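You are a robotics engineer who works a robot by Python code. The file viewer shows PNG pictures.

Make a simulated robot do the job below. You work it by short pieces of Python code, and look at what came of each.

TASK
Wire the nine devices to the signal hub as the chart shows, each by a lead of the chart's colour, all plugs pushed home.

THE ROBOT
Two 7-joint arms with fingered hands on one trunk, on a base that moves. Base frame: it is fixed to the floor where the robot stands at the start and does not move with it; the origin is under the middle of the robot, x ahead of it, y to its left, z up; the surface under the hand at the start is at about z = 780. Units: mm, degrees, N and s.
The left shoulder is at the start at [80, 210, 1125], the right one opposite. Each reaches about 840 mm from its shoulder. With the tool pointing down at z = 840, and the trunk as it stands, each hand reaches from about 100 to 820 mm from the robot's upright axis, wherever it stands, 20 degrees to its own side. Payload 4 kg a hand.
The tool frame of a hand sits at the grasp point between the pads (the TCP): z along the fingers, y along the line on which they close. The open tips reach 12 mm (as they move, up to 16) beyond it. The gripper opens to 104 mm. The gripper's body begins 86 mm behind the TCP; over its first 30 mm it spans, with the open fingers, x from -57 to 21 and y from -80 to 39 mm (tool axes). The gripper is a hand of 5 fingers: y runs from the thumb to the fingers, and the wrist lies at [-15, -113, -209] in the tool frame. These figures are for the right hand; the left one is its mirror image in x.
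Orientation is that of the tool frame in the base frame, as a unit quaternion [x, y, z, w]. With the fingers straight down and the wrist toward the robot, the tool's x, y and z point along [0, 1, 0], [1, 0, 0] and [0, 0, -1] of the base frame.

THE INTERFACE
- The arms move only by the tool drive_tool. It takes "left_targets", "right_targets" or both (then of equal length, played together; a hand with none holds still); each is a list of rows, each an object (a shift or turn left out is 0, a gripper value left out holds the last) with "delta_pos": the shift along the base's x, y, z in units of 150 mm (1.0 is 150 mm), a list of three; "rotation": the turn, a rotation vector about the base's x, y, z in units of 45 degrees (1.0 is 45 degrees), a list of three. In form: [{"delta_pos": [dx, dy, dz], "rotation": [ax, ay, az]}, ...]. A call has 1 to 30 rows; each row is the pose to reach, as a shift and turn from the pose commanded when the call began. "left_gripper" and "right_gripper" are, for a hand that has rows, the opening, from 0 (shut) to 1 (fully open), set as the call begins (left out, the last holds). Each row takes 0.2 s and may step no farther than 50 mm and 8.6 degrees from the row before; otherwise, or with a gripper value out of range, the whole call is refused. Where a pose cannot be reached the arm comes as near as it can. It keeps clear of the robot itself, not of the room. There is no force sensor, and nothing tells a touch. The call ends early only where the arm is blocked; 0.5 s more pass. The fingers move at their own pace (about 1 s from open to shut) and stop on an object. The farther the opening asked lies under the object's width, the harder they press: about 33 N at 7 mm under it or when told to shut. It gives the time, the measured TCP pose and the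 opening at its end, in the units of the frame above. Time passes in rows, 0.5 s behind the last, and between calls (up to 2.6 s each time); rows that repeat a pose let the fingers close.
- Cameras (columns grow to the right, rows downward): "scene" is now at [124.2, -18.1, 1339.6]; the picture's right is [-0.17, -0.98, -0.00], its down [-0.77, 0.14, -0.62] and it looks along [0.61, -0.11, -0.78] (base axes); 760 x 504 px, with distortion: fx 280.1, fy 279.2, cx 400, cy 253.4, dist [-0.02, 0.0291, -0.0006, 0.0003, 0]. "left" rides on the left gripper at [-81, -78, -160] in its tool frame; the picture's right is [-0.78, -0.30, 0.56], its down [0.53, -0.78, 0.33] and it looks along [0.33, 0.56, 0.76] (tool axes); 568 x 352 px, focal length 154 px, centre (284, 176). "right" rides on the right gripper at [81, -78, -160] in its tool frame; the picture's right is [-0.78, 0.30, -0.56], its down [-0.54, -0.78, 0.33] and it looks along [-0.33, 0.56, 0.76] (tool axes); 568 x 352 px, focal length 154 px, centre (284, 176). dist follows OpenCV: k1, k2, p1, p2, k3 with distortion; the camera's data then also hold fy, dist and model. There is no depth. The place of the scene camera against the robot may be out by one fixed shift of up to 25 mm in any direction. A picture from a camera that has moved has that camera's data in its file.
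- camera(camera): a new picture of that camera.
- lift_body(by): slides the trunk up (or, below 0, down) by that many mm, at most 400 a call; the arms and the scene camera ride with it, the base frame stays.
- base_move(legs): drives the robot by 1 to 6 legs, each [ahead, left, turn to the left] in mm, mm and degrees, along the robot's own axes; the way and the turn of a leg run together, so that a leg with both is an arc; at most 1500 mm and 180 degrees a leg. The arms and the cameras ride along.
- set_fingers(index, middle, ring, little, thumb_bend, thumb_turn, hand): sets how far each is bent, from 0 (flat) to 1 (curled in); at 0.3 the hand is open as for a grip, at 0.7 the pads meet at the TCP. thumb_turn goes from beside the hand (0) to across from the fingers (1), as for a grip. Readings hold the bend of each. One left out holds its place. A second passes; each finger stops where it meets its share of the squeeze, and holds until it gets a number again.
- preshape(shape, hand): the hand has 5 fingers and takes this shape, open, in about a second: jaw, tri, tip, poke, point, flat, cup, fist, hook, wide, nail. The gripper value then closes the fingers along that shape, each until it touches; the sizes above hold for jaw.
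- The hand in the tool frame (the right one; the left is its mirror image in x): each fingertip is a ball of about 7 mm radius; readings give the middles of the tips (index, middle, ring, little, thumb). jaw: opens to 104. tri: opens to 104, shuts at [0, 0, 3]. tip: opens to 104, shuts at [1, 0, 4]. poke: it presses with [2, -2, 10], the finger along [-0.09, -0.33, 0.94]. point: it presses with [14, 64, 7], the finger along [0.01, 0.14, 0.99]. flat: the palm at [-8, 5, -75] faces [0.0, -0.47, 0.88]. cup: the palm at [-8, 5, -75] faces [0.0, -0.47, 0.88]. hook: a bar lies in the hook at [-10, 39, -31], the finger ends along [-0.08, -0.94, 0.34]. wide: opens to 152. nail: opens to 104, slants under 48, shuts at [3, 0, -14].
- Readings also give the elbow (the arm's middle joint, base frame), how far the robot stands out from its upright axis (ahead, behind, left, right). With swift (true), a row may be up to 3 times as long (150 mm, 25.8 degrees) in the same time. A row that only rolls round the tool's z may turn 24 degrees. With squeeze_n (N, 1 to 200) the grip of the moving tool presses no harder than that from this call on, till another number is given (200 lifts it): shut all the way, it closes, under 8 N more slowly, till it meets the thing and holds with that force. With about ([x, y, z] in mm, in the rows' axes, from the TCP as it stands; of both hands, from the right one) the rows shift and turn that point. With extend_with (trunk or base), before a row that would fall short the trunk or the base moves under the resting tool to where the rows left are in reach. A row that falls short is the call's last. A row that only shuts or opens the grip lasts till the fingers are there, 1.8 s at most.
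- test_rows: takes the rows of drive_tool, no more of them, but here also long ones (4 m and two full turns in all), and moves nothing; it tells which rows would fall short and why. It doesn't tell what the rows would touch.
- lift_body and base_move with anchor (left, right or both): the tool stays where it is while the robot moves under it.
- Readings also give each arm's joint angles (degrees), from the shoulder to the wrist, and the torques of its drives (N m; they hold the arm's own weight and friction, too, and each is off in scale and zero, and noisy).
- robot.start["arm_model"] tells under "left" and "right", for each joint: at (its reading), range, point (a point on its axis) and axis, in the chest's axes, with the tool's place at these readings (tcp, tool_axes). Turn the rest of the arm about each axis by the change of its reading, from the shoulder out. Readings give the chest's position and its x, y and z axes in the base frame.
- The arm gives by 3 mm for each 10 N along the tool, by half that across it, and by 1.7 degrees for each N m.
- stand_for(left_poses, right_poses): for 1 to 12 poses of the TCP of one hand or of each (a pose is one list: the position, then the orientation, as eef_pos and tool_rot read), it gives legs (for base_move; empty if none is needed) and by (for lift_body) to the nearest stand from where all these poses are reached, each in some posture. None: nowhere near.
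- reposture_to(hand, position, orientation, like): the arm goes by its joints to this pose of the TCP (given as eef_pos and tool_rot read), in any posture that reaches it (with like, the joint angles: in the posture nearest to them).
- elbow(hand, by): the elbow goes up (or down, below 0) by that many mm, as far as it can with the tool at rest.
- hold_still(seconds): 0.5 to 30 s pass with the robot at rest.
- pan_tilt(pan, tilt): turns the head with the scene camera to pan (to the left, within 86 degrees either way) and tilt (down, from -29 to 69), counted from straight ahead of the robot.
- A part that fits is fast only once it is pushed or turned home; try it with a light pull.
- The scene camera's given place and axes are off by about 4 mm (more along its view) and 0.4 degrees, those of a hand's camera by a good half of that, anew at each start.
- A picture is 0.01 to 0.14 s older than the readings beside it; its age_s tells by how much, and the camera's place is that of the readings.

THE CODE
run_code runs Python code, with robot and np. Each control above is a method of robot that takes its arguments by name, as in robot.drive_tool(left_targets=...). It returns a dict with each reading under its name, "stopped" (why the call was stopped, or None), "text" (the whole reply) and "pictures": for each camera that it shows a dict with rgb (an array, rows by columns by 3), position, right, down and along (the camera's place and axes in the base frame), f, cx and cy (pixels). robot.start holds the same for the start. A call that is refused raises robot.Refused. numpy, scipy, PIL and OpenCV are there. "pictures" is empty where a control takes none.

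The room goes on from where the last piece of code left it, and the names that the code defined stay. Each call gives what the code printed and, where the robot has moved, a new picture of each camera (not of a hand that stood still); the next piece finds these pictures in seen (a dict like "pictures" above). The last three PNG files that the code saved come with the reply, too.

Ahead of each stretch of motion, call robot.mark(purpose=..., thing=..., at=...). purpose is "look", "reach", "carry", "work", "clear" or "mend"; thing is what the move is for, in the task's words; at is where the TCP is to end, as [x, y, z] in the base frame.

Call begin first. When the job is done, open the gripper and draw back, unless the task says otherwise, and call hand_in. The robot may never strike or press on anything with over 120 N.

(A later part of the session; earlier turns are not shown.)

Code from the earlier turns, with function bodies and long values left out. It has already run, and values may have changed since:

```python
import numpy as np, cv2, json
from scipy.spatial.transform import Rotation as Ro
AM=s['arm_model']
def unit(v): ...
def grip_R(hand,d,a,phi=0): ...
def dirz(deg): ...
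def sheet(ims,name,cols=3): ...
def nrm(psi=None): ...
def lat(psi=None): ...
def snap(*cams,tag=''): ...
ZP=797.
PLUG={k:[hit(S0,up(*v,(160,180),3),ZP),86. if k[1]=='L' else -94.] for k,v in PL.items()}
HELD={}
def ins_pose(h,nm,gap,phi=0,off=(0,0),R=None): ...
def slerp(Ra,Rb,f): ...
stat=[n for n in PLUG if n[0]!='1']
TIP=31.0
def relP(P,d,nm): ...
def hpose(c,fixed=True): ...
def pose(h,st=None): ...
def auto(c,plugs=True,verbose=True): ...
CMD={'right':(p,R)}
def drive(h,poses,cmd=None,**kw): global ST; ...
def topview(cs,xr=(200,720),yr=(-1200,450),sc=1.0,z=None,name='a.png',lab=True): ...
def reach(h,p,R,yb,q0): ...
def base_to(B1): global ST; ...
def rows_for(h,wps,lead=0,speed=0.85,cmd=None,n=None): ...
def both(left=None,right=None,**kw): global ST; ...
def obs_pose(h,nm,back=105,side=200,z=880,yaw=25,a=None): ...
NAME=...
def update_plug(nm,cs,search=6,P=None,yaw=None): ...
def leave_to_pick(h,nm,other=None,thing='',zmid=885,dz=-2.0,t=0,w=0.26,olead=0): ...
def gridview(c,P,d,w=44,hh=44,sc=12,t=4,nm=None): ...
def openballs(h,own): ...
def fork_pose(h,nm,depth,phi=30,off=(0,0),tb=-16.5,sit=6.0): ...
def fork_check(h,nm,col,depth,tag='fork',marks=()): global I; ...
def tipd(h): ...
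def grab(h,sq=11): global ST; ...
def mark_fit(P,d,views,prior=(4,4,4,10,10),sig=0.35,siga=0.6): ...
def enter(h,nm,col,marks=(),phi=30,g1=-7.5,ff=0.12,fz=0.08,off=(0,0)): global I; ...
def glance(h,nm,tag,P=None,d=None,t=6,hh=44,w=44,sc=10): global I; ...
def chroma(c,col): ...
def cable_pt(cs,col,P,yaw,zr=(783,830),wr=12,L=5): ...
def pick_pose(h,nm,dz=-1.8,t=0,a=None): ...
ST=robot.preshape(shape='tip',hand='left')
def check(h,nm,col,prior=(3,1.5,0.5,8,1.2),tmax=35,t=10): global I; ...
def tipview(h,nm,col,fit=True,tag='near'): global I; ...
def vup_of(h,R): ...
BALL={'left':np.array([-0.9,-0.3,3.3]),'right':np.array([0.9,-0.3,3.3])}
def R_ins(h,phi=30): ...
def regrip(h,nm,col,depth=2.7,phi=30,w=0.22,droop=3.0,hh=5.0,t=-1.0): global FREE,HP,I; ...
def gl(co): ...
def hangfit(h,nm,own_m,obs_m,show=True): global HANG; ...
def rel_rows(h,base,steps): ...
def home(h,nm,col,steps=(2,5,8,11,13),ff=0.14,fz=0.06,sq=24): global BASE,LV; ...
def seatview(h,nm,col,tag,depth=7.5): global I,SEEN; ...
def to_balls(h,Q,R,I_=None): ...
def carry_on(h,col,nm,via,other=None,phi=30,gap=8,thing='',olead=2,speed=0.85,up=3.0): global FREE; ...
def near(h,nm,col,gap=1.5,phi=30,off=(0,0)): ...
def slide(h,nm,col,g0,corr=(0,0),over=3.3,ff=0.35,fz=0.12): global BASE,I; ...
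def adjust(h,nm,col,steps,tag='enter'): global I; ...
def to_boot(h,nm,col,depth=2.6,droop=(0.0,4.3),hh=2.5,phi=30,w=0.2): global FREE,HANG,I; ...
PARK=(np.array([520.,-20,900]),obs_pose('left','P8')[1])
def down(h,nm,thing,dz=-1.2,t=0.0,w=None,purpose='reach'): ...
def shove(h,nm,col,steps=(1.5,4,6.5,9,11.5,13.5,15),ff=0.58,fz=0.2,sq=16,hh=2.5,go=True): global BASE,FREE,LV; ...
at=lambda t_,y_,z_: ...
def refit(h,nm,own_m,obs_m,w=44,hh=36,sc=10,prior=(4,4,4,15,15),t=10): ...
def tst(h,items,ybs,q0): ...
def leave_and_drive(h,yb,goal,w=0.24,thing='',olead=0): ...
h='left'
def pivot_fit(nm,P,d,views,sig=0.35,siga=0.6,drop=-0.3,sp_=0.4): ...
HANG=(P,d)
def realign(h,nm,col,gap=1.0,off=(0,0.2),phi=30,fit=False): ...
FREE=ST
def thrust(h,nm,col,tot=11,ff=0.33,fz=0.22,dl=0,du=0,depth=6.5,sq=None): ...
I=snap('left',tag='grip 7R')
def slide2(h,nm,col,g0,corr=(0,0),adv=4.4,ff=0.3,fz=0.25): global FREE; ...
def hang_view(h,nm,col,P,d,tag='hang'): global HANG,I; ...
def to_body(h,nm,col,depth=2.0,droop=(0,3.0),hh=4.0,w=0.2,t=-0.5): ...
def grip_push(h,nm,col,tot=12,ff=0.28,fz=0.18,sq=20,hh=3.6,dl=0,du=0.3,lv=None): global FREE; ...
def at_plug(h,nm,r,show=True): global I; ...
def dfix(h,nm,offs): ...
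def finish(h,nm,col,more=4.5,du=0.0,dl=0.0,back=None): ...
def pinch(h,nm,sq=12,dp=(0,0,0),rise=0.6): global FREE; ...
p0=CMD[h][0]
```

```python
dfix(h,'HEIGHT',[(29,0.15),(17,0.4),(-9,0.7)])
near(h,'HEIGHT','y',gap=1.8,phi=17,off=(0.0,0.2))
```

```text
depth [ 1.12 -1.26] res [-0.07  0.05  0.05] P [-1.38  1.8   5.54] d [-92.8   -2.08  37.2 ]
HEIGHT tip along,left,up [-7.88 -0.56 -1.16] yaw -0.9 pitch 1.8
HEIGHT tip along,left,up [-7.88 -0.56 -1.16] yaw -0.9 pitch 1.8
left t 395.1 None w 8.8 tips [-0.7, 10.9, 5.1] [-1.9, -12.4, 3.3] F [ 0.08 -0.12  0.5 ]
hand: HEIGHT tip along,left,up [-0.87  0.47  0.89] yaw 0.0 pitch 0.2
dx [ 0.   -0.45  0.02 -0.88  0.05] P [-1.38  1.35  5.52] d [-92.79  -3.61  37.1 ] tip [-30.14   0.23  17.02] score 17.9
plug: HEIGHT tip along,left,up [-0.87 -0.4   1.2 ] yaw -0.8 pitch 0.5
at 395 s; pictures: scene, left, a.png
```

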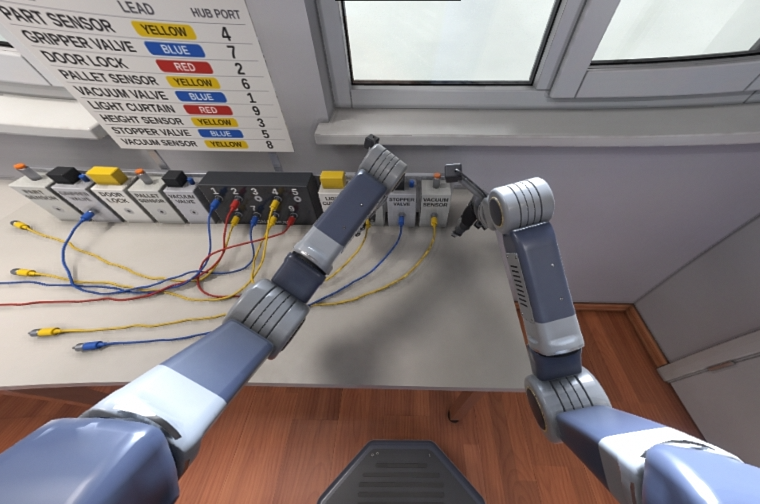

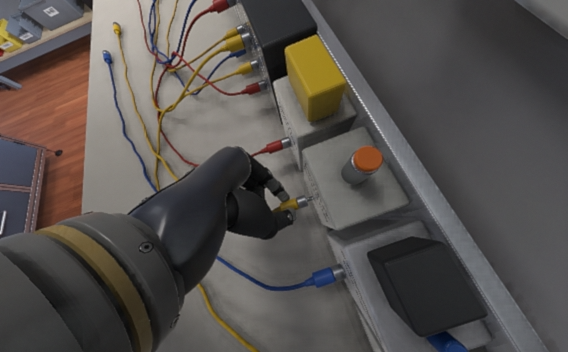

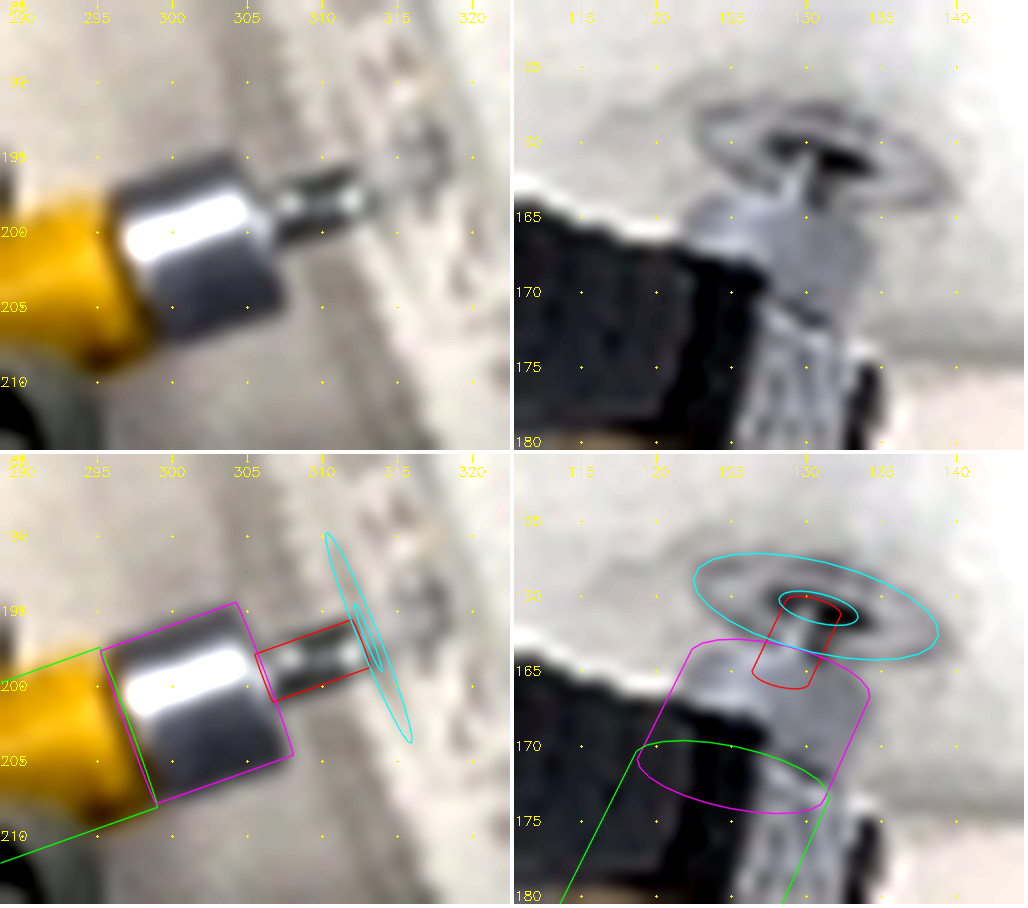

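```python
slide2(h,'HEIGHT','y',0.9,corr=(0.3,-0.8),adv=5.0,ff=0.22,fz=0.25)
```

```text
left t 396.4 None w 8.7 tips [-0.7, 10.9, 5.1] [0.5, -10.6, 2.7] F [ 3.63 -0.21  0.12]
hand: HEIGHT tip along,left,up [3.29 0.1  1.16] yaw -0.7 pitch 0.3
dx [-1.5   0.09  0.03 -1.1   0.05] P [-0.    1.49  4.94] d [-92.74  -5.52  36.99] tip [-28.75  -0.22  16.4 ] score 15.3
plug: HEIGHT tip along,left,up [ 1.78 -0.35  1.36] yaw -1.8 pitch 0.6
tipd 21.5
at 396 s; pictures: scene, left, a.png
```

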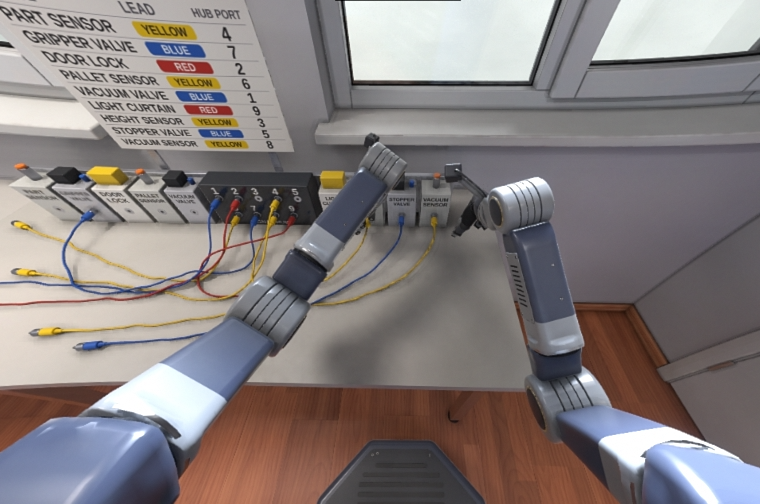

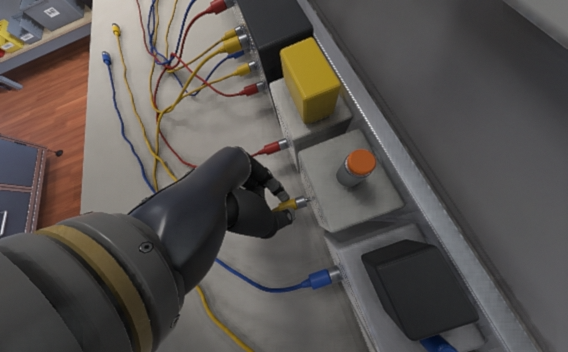

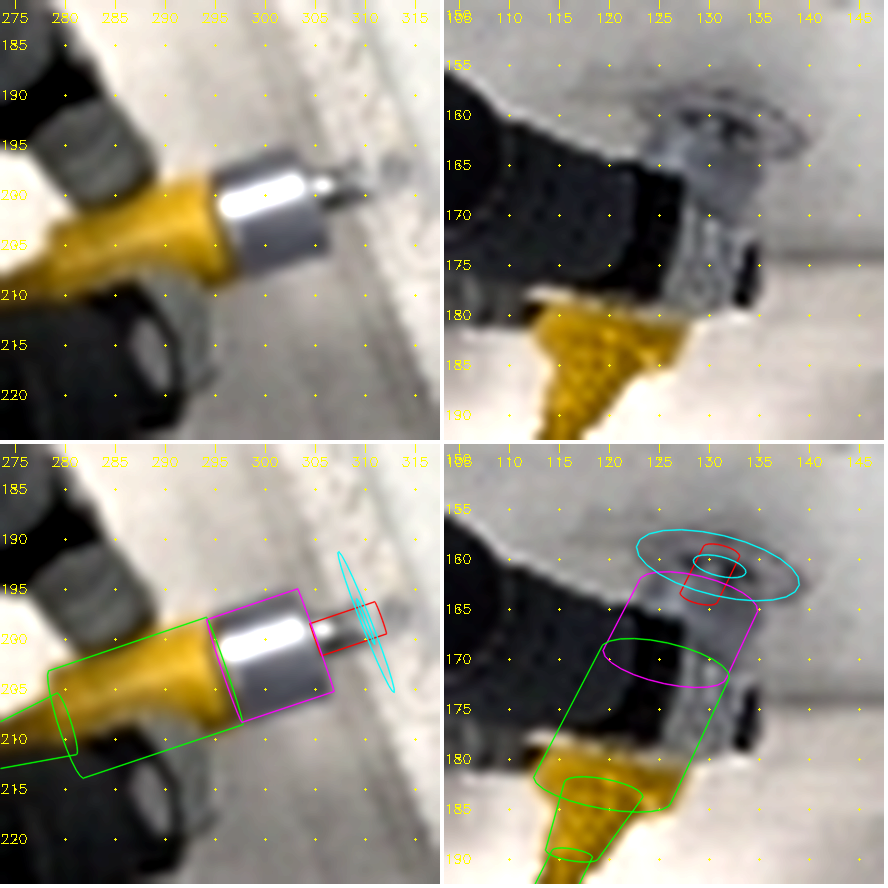

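```python
to_body(h,'HEIGHT','y',depth=1.9,droop=(1.0,3.5))
```

```text
left t 398.1 None w 22.4 tips [0.4, 17.4, 3.5] [0.9, -18.5, 2.7] F [-0.49  0.44 -0.16]
HEIGHT tip along,left,up [ 1.72 -0.58  1.85] body [-28.71   2.17  -3.43] yaw -5.1 pitch 9.8
plug centre from the balls: along -0.8, pinch axis 1.9, depth h 3.5
at 398 s; pictures: scene, left, a.png
```

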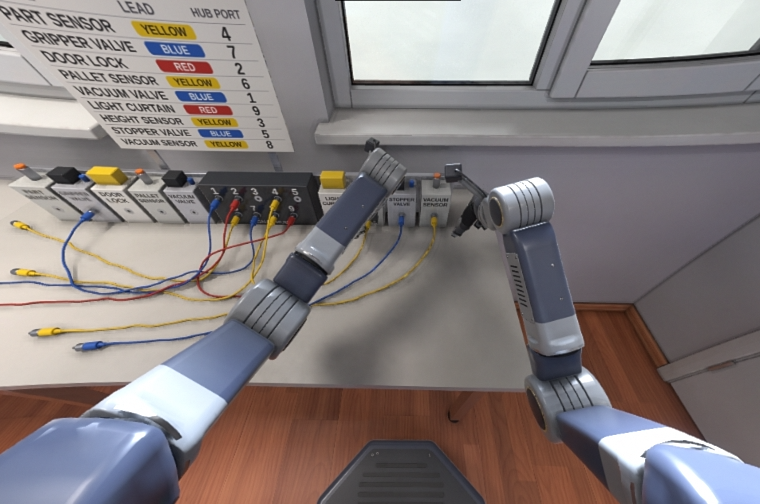

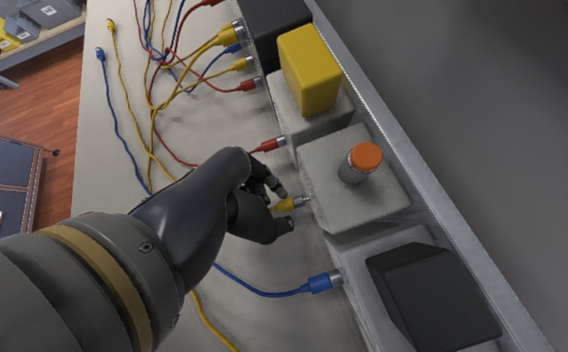

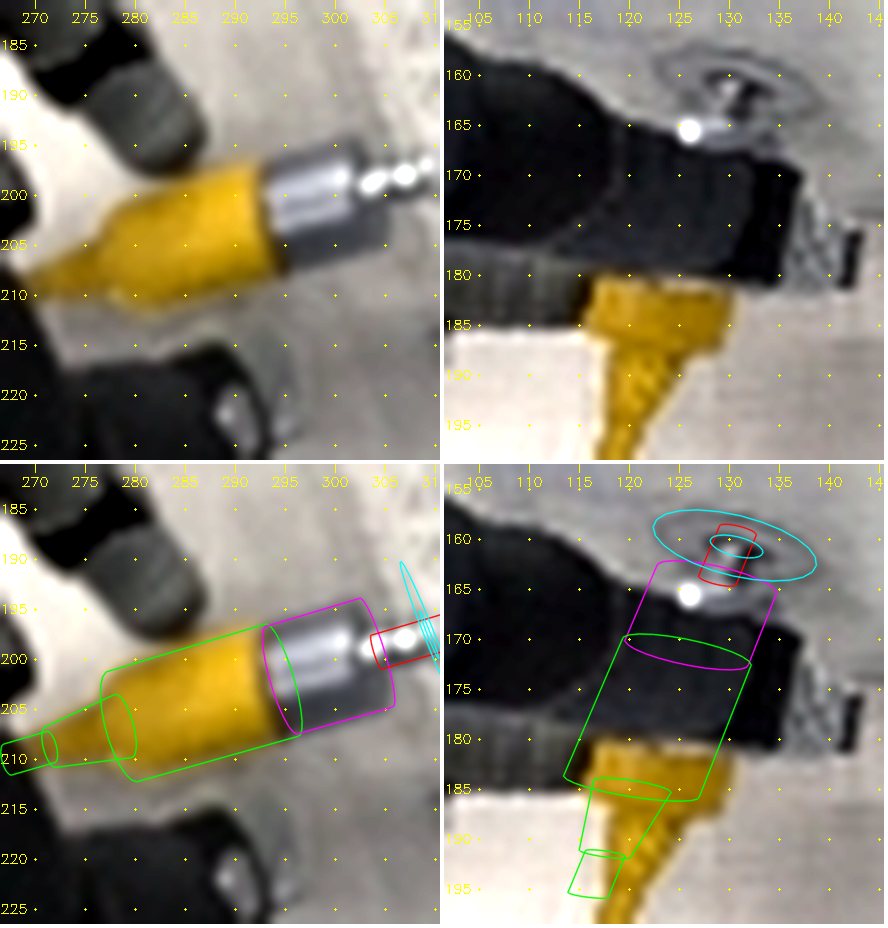

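```python
def hang_marks(h,nm,own_m,obs_m):
    global HANG
    o='left' if h=='right' else 'right'; HANG=pivot_fit(nm,*HANG,[(I[h],own_m),(I[o],obs_m)]); relP(*HANG,nm); p,R=hpose(I[h]); P,d=HANG
    bm=p+R@BALL[h]; print('plug centre from the balls: along %.1f, pinch axis %.1f, depth h %.1f'%((P-bm)@nrm(),(P-bm)@R[:,1],(P-bm)@vup_of(h,R)))
    sheet([gridview(I[c],P,d,nm=nm,sc=10,hh=46,w=50,t=4)[1] for c in(h,o)],'a.png',2)
hang_marks(h,'HEIGHT',[(29,(309,197.3)),(23,(304,199)),(10.5,(293,202),1),(-10.5,(278.5,205.8)),(-18,(272,208.3))],[(27,(130.3,163)),(-9,(123,185.5)),(-10.5,(122.6,187.2),1),(-20,(120.3,193.5))])
```

```text
res [-0.25  0.03 -0.08 -0.36 -0.37  0.26  0.17  0.03  0.16  0.24 -0.12] x [-0.38 -1.3   7.45  0.17 -0.06]
HEIGHT tip along,left,up [-0.34  0.21 -0.47] body [-29.75   3.56  -9.67] yaw -6.2 pitch 17.2
plug centre from the balls: along -1.9, pinch axis 5.1, depth h -2.1
at 398 s; pictures: a.png
```

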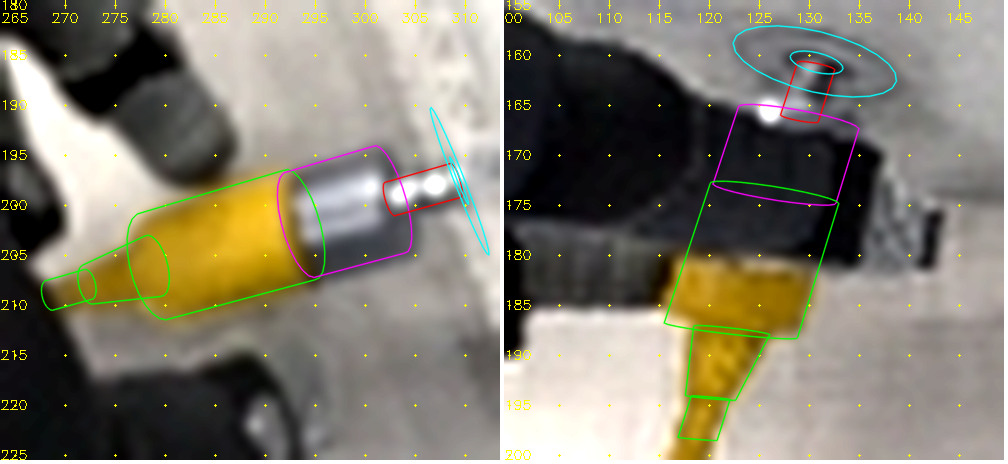

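```python
def straddle(h,nm,col,phi=30,hh=3.8,t=-1.0,w=None,purpose='mend'):
    P,d=HANG; Rg=grip_R(h,d,23,phi); pg=P+d*t-vup_of(h,Rg)*hh-Rg@BALL[h]; p,R=hpose(I[h]); pc,Rc=CMD[h]; dR=Rg@R.T; pt,Rt=pc+(pg-p),dR@Rc
    lat_=R[:,1]*((pg-p)@R[:,1])
    rows=rows_for(h,[(pc+lat_*0.8+(pt-pc-lat_)*0.2,slerp(Rc,Rt,.3)),(pt,Rt)],cmd=CMD[h],speed=0.7); a={h:rows}
    if w: a[h+'_gripper']=w
    robot.mark(purpose=purpose,thing='plug hanging at '+NAME[nm],at=pg.round(1).tolist()); both(**a); CMD[h]=(pt,Rt); hang_view(h,nm,col,P,d,tag='straddle')
HANG0=HANG; straddle(h,'HEIGHT','y',phi=17,w=0.24)
```

```text
rows 6 t 399.8 None left [602.4, -910.9, 815.3] w 26.7 q [  4.  43. -40.  72.  -9. -84. 130.] el [ 225. -748.  894.]
HEIGHT tip along,left,up [ 0.92 -1.17 -0.28] body [-28.3    3.06  -9.75] yaw -7.8 pitch 17.8
plug centre from the balls: along 2.0, pinch axis -1.5, depth h 2.4
at 400 s; pictures: scene, left, a.png
```

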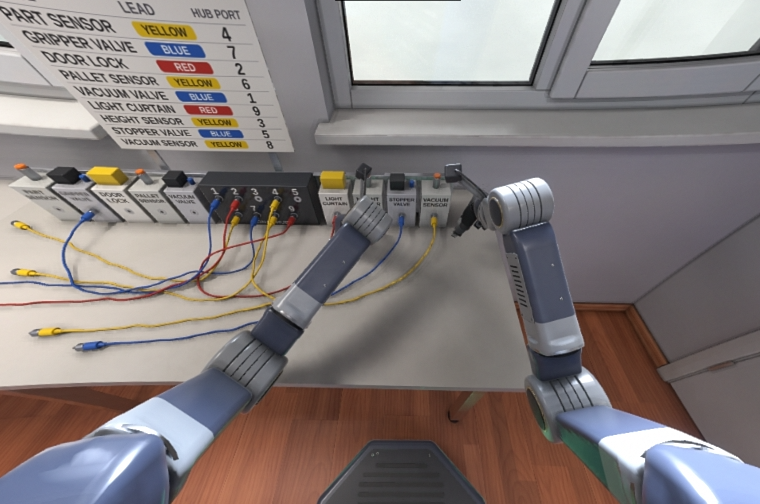

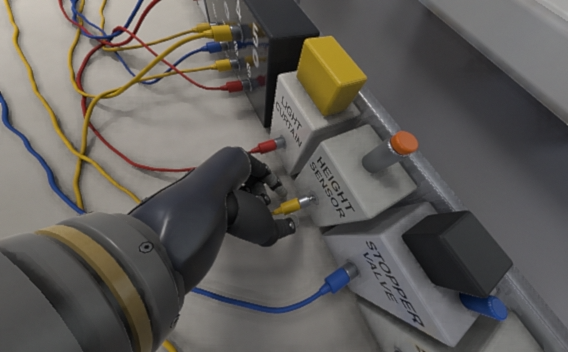

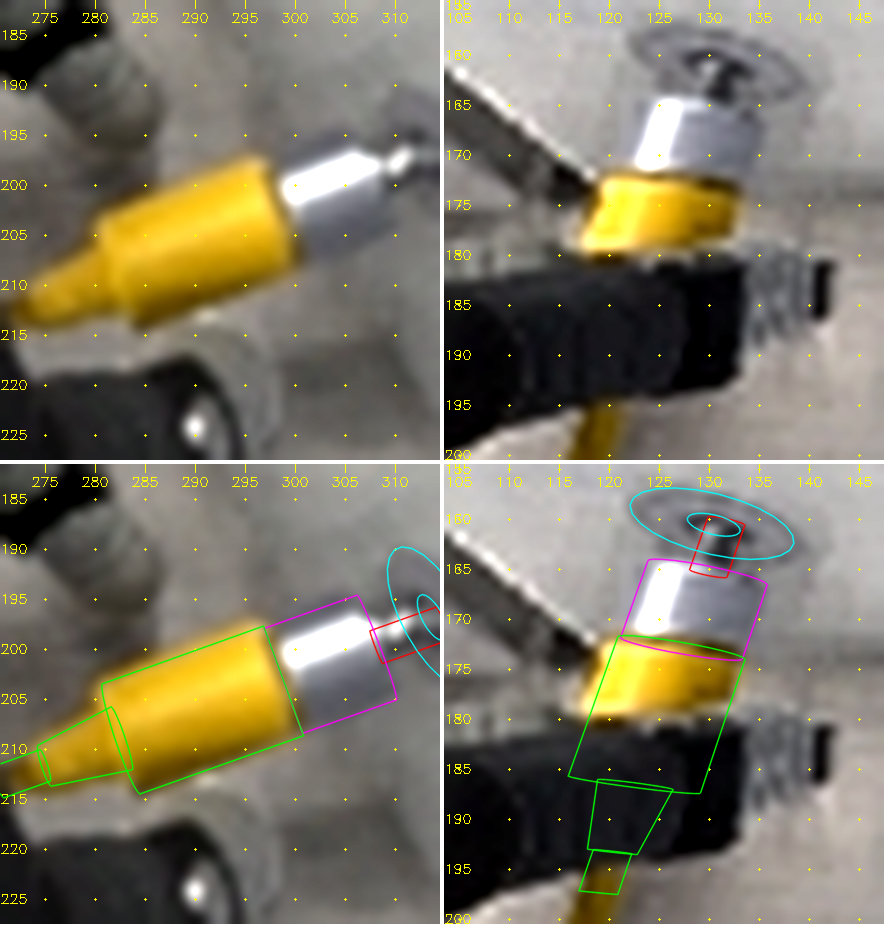

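```python
def grip_level(h,nm,col,phi=30,hh=3.6,sq=18,depth=0.6):
    global FREE
    P,d=HANG; p,R=hpose(I[h]); pc,Rc=CMD[h]; e=P-(p+R@BALL[h]); v=vup_of(h,R); sh=R[:,1]*(e@R[:,1])*0.7+v*(e@v-hh)*0.8; FREE=ST
    p=p+sh; pc=pc+sh; HELD[h]=(R.T@(P-p),R.T@d); p1,R1=ins_pose(h,nm,-depth,phi); tt_=HELD[h][0]+HELD[h][1]*TIP; t0=p+R@tt_; t1=p1+R1@tt_
    ang=np.degrees(Ro.from_matrix(R1@R.T).magnitude()); n=max(2,int(np.ceil(ang/5))); ps=[(pc,Rc)]*3
    for f in (1-np.cos(np.linspace(0,np.pi,n+1)[1:]))/2:
        Rr=slerp(R,R1,f); ps.append((t0+(t1-t0)*f-Rr@tt_+(pc-p),Rr@R.T@Rc))
    drive(h,ps,cmd=CMD[h],**{h+'_gripper':0.0,'squeeze_n':sq}); print('tipd',round(tipd(h),1)); glance(h,nm,'level',t=10,w=50,hh=46)
HANG=((HANG[0]+HANG0[0])/2,unit(HANG[1]+HANG0[1])); grip_level(h,'HEIGHT','y',phi=17)
```

```text
left t 401.7 None w 12.3 tips [-2.4, 11.1, 4.2] [-0.7, -12.0, 2.0] F [ 0.59 -1.3   2.94]
tipd 23.1
hand: HEIGHT tip along,left,up [-0.52 -0.37 -1.  ] yaw 0.3 pitch -0.1
at 402 s; pictures: scene, left, a.png
```

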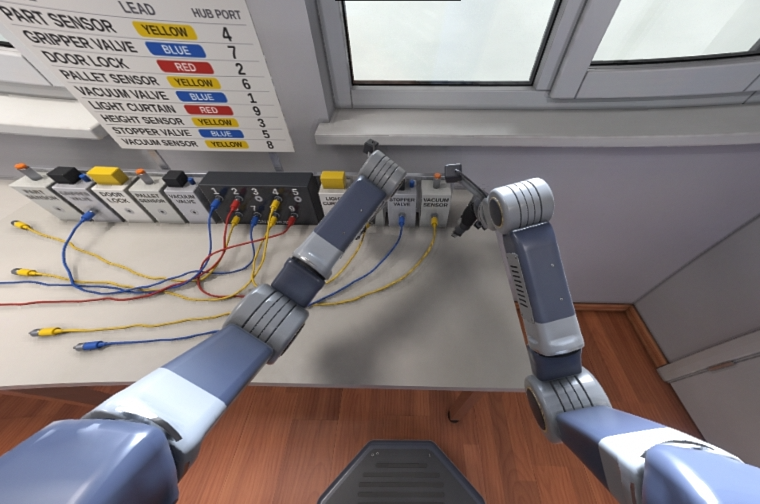

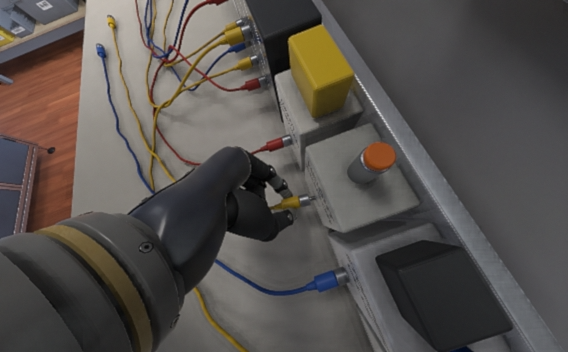

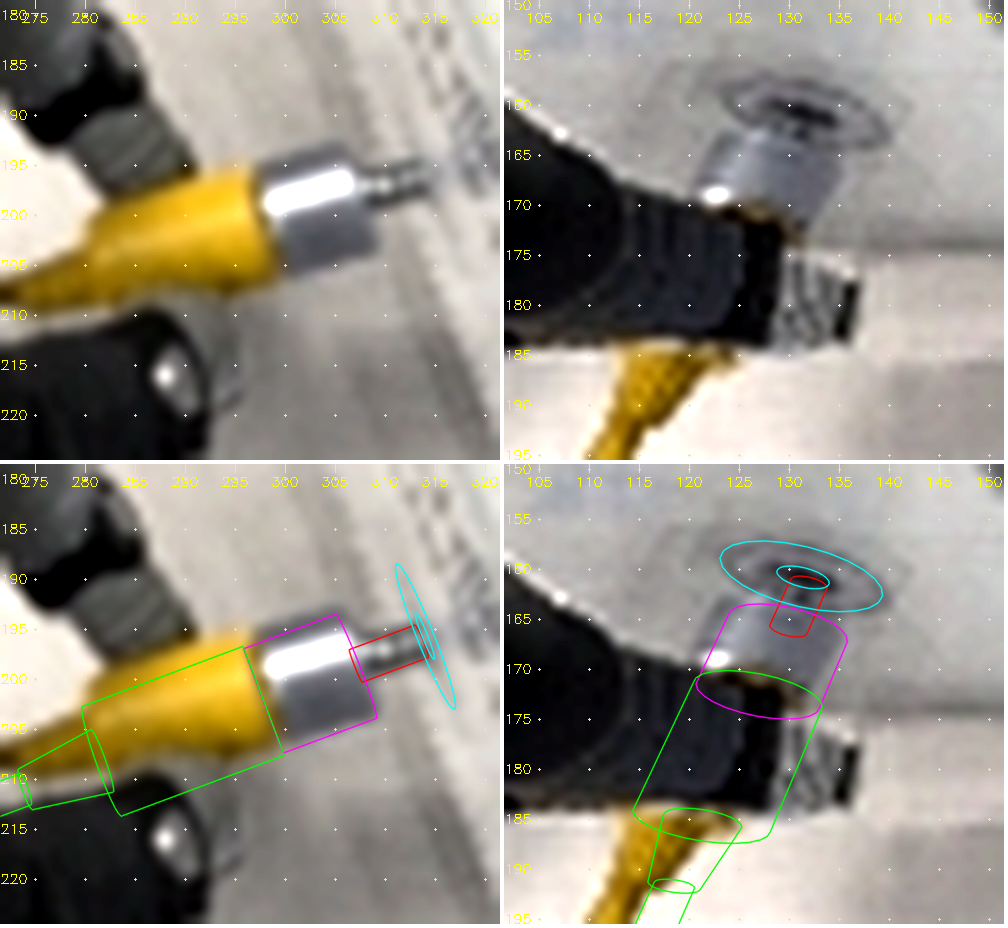

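```python
p,R=hpose(I[h]); HANG=(p+R@HELD[h][0],R@HELD[h][1])
hang_marks(h,'HEIGHT',[(29,(313,196)),(23,(308.3,197.3)),(10.5,(297.7,200.3),1),(-10.5,(281.5,204.5)),(-19,(274.5,207))],[(27,(130.3,162.5)),(17,(127.8,167)),(-13,(117,186.5)),(-22,(113,193))])
```

```text
res [ 0.09  0.06  0.06 -0.08 -0.3   0.2  -0.18 -0.12  0.16 -0.09] x [ 0.23 -4.69  0.12  0.08  0.15]
HEIGHT tip along,left,up [ 0.23  0.07 -0.15] body [-30.68   2.45  -0.14] yaw -4.4 pitch -0.0
plug centre from the balls: along 3.3, pinch axis 2.2, depth h 5.1
at 402 s; pictures: a.png
```

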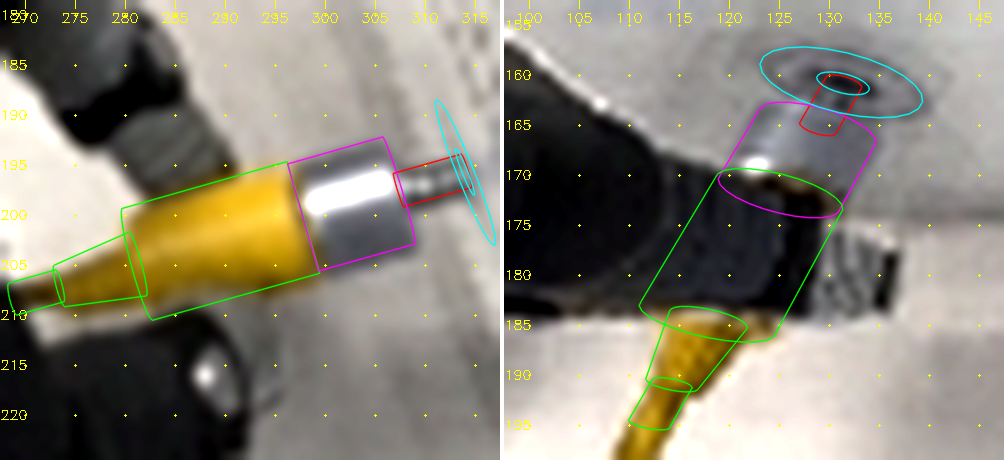

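```python
def turn_in(h,nm,col,adv=5.0,frac=0.9,ff=0.2,fz=0.15,sq=20,depth=2.5):
    P,d=HANG; pc,Rc=CMD[h]; p,R=hpose(I[h]); tip=P+d*TIP+(pc-p); ax=np.cross(d,nrm()); sg=1 if h=='right' else -1; ps=[]
    n=int(np.ceil(adv/2.0))
    for s in np.linspace(0,adv,n+1)[1:]:
        dR=Ro.from_rotvec(ax*frac*min(1,s/4)).as_matrix(); o=np.clip(s-2,0,8.5); ps.append((tip+dR@(pc-tip)+nrm()*s+lat()*sg*ff*o+[0,0,fz*o],dR@Rc))
    robot.mark(purpose='work',thing='plug home in '+NAME[nm],at=ps[-1][0].round(1).tolist())
    drive(h,ps,cmd=CMD[h],**{h+'_gripper':0.0,'squeeze_n':sq}); print('tipd',round(tipd(h),1)); seatview(h,nm,col,'push',depth)
turn_in(h,'HEIGHT','y',adv=5.5)
```

```text
left t 402.7 None w 12.1 tips [-2.4, 11.1, 4.2] [-0.7, -12.0, 2.0] F [ 4.87 -0.55  3.67]
tipd 23.1
HEIGHT tip along,left,up [ 2.72 -0.72  0.21] body [-28.28  -0.8    0.22] yaw 0.1 pitch -0.0
balls mid [-29.7  -4.1  -3.1]
at 403 s; pictures: scene, left, a.png
```

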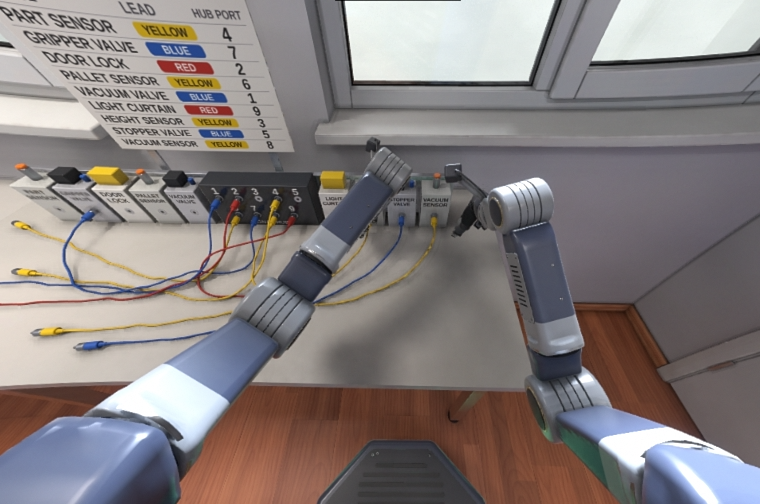

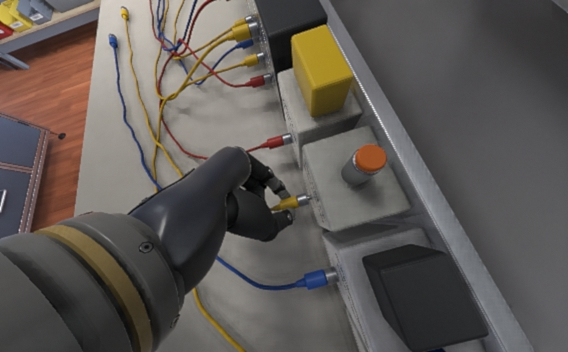

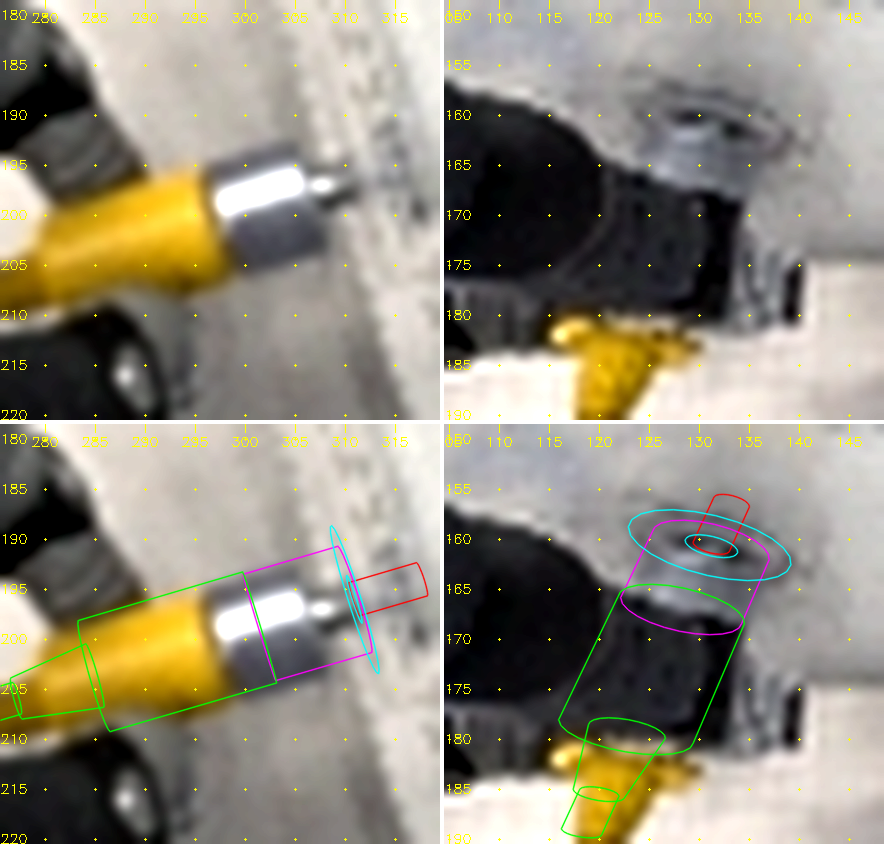

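```python
thrust(h,'HEIGHT','y',tot=9.0,ff=0.2,fz=0.08,dl=0.6,du=1.3)
```

```text
left t 403.8 None w 11.8 tips [-1.2, 10.8, 3.6] [0.6, -11.4, 2.9] F [ 8.61 -0.64  3.15]
tipd 22.2
HEIGHT tip along,left,up [ 8.3  -0.56  0.17] body [-22.69  -1.38   0.36] yaw 1.5 pitch -0.4
balls mid [-23.7  -5.   -2.4]
at 404 s; pictures: scene, left, a.png
```

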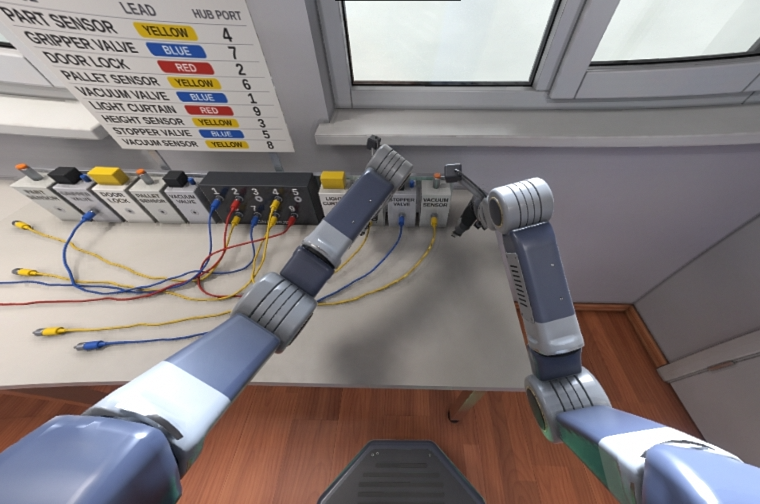

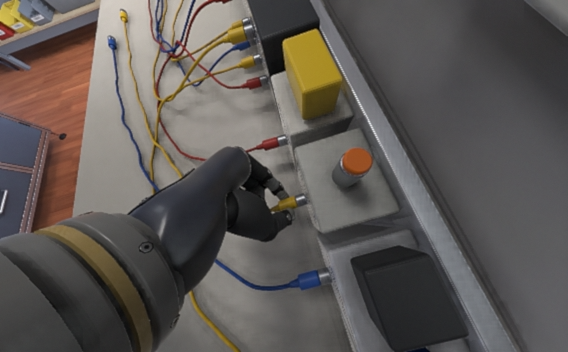

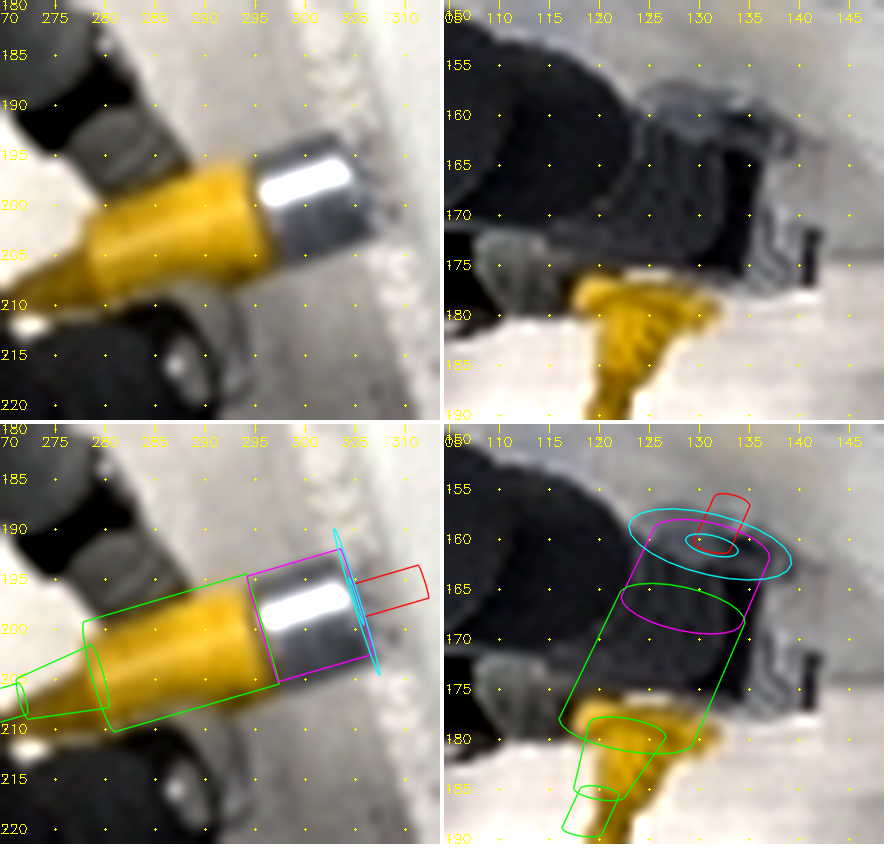

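```python
finish(h,'HEIGHT','y',dl=1.0,du=0.3); print(tipd(h))
S=snap('scene','left',tag='plan L')
for c in S.values(): auto(c,verbose=False)
topview([S['scene']],xr=(200,720),yr=(-1200,200),sc=1.15,name='b.png')
```

```text
left t 405.2 None w 12.4 tips [-1.6, 12.2, 2.7] [1.1, -10.3, 2.3] F [-6.11 -0.12  1.88]
HEIGHT tip along,left,up [ 8.53 -0.65  0.23] body [-22.47  -0.49   0.16] yaw -0.3 pitch 0.1
balls mid [-24.2  -2.7  -1.5]
22.5
at 405 s; pictures: scene, a.png, b.png
```

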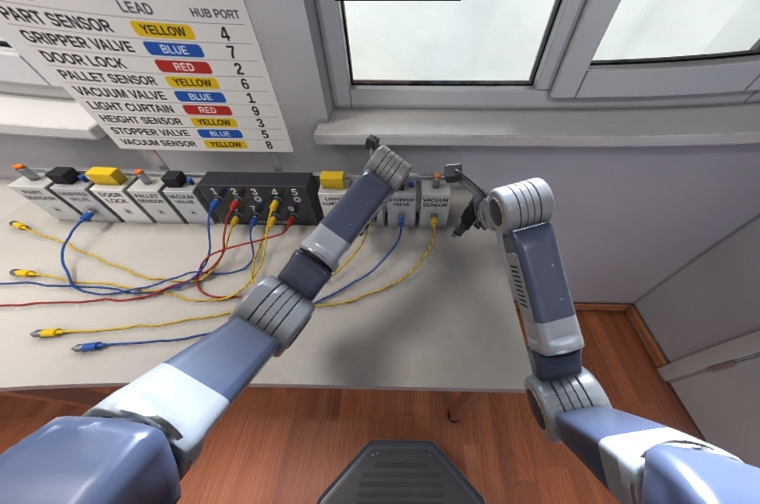

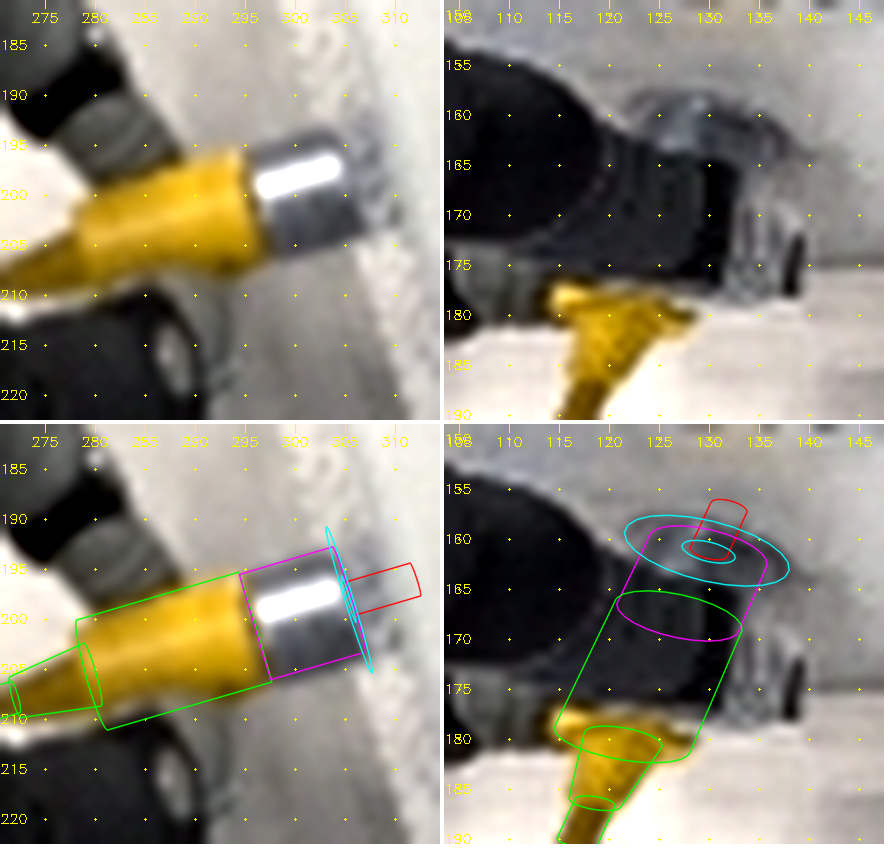

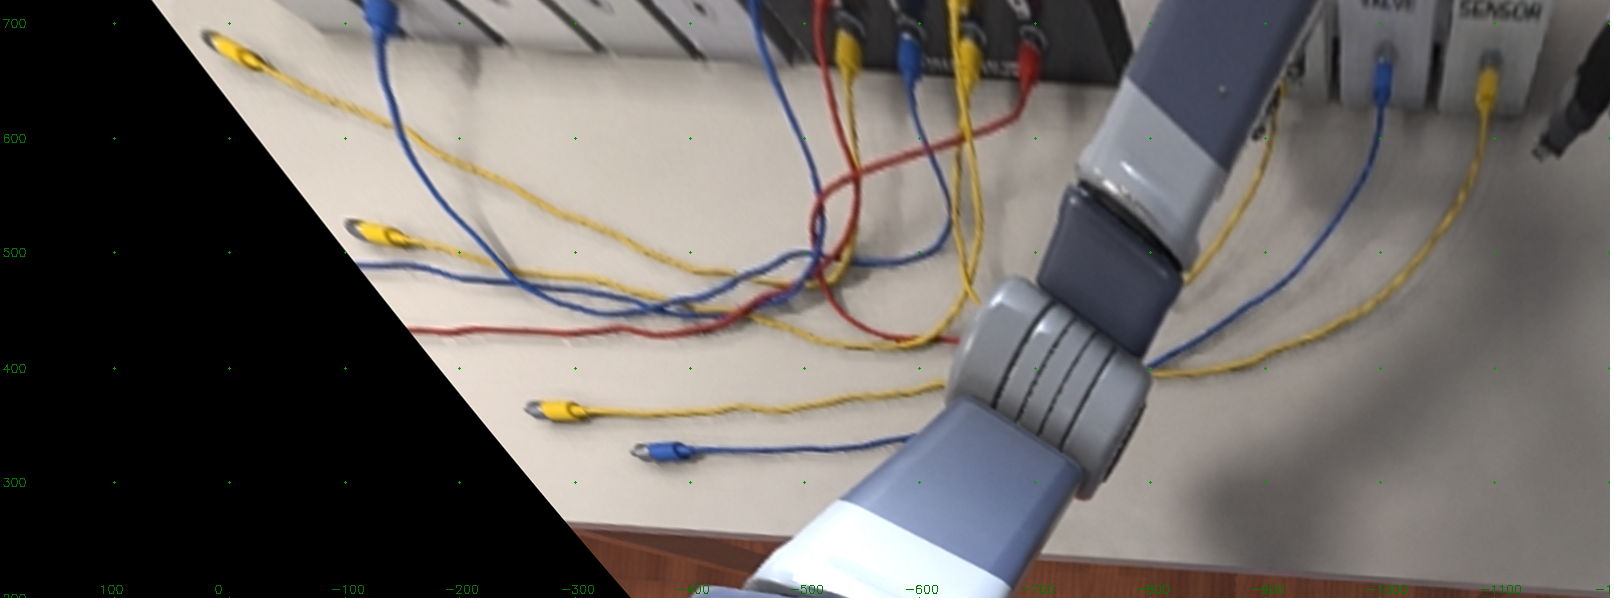

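```python
for n_ in('8L','9L','9R'):
    if n_ in stat: stat.remove(n_)
update_plug('9L',[S['scene']],search=8,P=(326,-376),yaw=89); update_plug('8L',[S['scene']],search=8,P=(363,-288),yaw=89)
HELD['right']=(np.array([1.0,-0.3,4.2]),unit(np.array([0.92,0,0.39])))
qR=[18.9,53.8,-4.7,54.9,2.1,-87.4,82.2]; qL=[-7.1,66.3,-63.2,69.7,19.4,-83.9,96.4]
ybs=[-200,-300,-350,-400,-450,-500]
tst('right',[(n,pick_pose('right',n,-0.5)) for n in('9L','8L')]+[('P5',ins_pose('right','P5',-9,30)),('P5/20',ins_pose('right','P5',-9,20)),('P3/0',ins_pose('right','P3',-9,0)),('P3/10',ins_pose('right','P3',-9,10))],ybs,qR)
tst('left',[(n,obs_pose('left',n,100,215,915,25)) for n in('P5','P3')],ybs,qL)
for yb in(-350,-400,-450): print(yb,reach('right',*ins_pose('right','P3',-9,5),yb,qR)[0].round(0),reach('left',*obs_pose('left','P5',100,215,915,25),yb,qL)[0].round(0))
print(AM['right']['range'])
```

```text
9L [ 326.57 -383.94  789.29] 93.3 q 0.102 moved [ -29.14 -647.34]
8L [ 362.03 -293.23  789.29] 90.1 q 0.107 moved [ -24.85 -640.4 ]
right 9L [ 327. -386.  792.] -200:0.0 -300:0.0 -350:0.0 -400:0.0 -450:0.0 -500:0.0
right 8L [ 362. -296.  792.] -200:0.0 -300:0.0 -350:0.0 -400:0.0 -450:0.0 -500:0.0
right P5 [ 623. -741.  879.] -200:0.0 -300:0.0 -350:0.0 -400:0.0 -450:0.0 -500:0.0
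right P5/20 [ 623. -741.  879.] -200:0.0 -300:0.0 -350:0.0 -400:0.0 -450:0.0 -500:0.0
right P3/0 [ 630. -640.  880.] -200:0.0 -300:0.0 -350:0.0 -400:0.0 -450:0.0 -500:0.0
right P3/10 [ 630. -640.  880.] -200:0.0 -300:0.0 -350:0.0 -400:0.0 -450:0.0 -500:0.0
left P5 [ 562. -519.  915.] -200:0.0 -300:0.0 -350:0.0 -400:0.0 -450:0.0 -500:0.0
left P3 [ 569. -420.  915.] -200:0.0 -300:0.0 -350:0.0 -400:0.0 -450:0.0 -500:0.0
-350 [  3.  56. -19.  59. -20. -99. 104.] [-10.  69. -62.  66.  21. -85.  96.]
-400 [  -3.   58.  -20.   56.  -20. -101.  109.] [ -1.  66. -62.  75.  21. -87.  93.]
-450 [  -9.   60.  -21.   51.  -20. -102.  114.] [  7.  64. -62.  82.  22. -87.  90.]
[[-107.0, 107.0], [-66.0, 124.0], [-147.0, 147.0], [2.0, 147.0], [-164.0, 164.0], [-115.0, 115.0], [-172.0, 172.0]]
at 405 s; pictures: none, as the robot has not moved
```

```python
PLUG['9L'][1]=90.0; pg,Rg=pick_pose('right','9L',-0.5); print(PARK[0])
goal={'left':(np.array([500,-40,905.]),PARK[1]),'right':(pg+[0,0,100],Rg)}
B1=leave_and_drive('left',-380,goal,thing='yellow plug in the HEIGHT SENSOR',olead=3)
if B1 is not None:
    robot.mark(purpose='reach',thing='blue lead for hub port 5',at=pg.round(1).tolist()); base_to(B1)
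    I=snap('scene','left','right',tag='at -380')
    for c in I.values(): auto(c)
    topview([I['scene']],xr=(200,720),yr=(-1100,300),sc=1.15,name='b.png')
```

```text
[520. -20. 900.]
rows 16 t 410.3 None left [462.8, -619.8, 905.4] w 25.9 q [ 62.  39. -35. 102.  39. -90.  23.] el [ 111. -607.  882.] right [297.2, -971.1, 892.2] w 26.2 q [  -2.   16.  -38.  131.    3. -101.   47.] el [   78. -1196.   831.]
base [-26.8, -384.3, -3.7] None t 413.9 L [502.6, -41.2, 906.4] R [328.1, -388.4, 892.7]
locate 393 scene pts 9 edges 655 fix [-0.63 -0.26  0.18  0.03  0.01 -0.06] sd [0.54 0.86 0.33] rms 0.26
locate 394 left pts 5 edges 187 fix [ 0.28 -0.48  0.75 -0.05  0.08 -0.03] sd [0.38 0.64 0.6 ] rms 0.3
locate 395 right pts 9 edges 0 fix [ 0.66 -1.16 -0.19 -0.04 -0.03  0.01] sd [0.58 0.59 0.45] rms 1.66
at 414 s; pictures: scene, right, left, b.png
```

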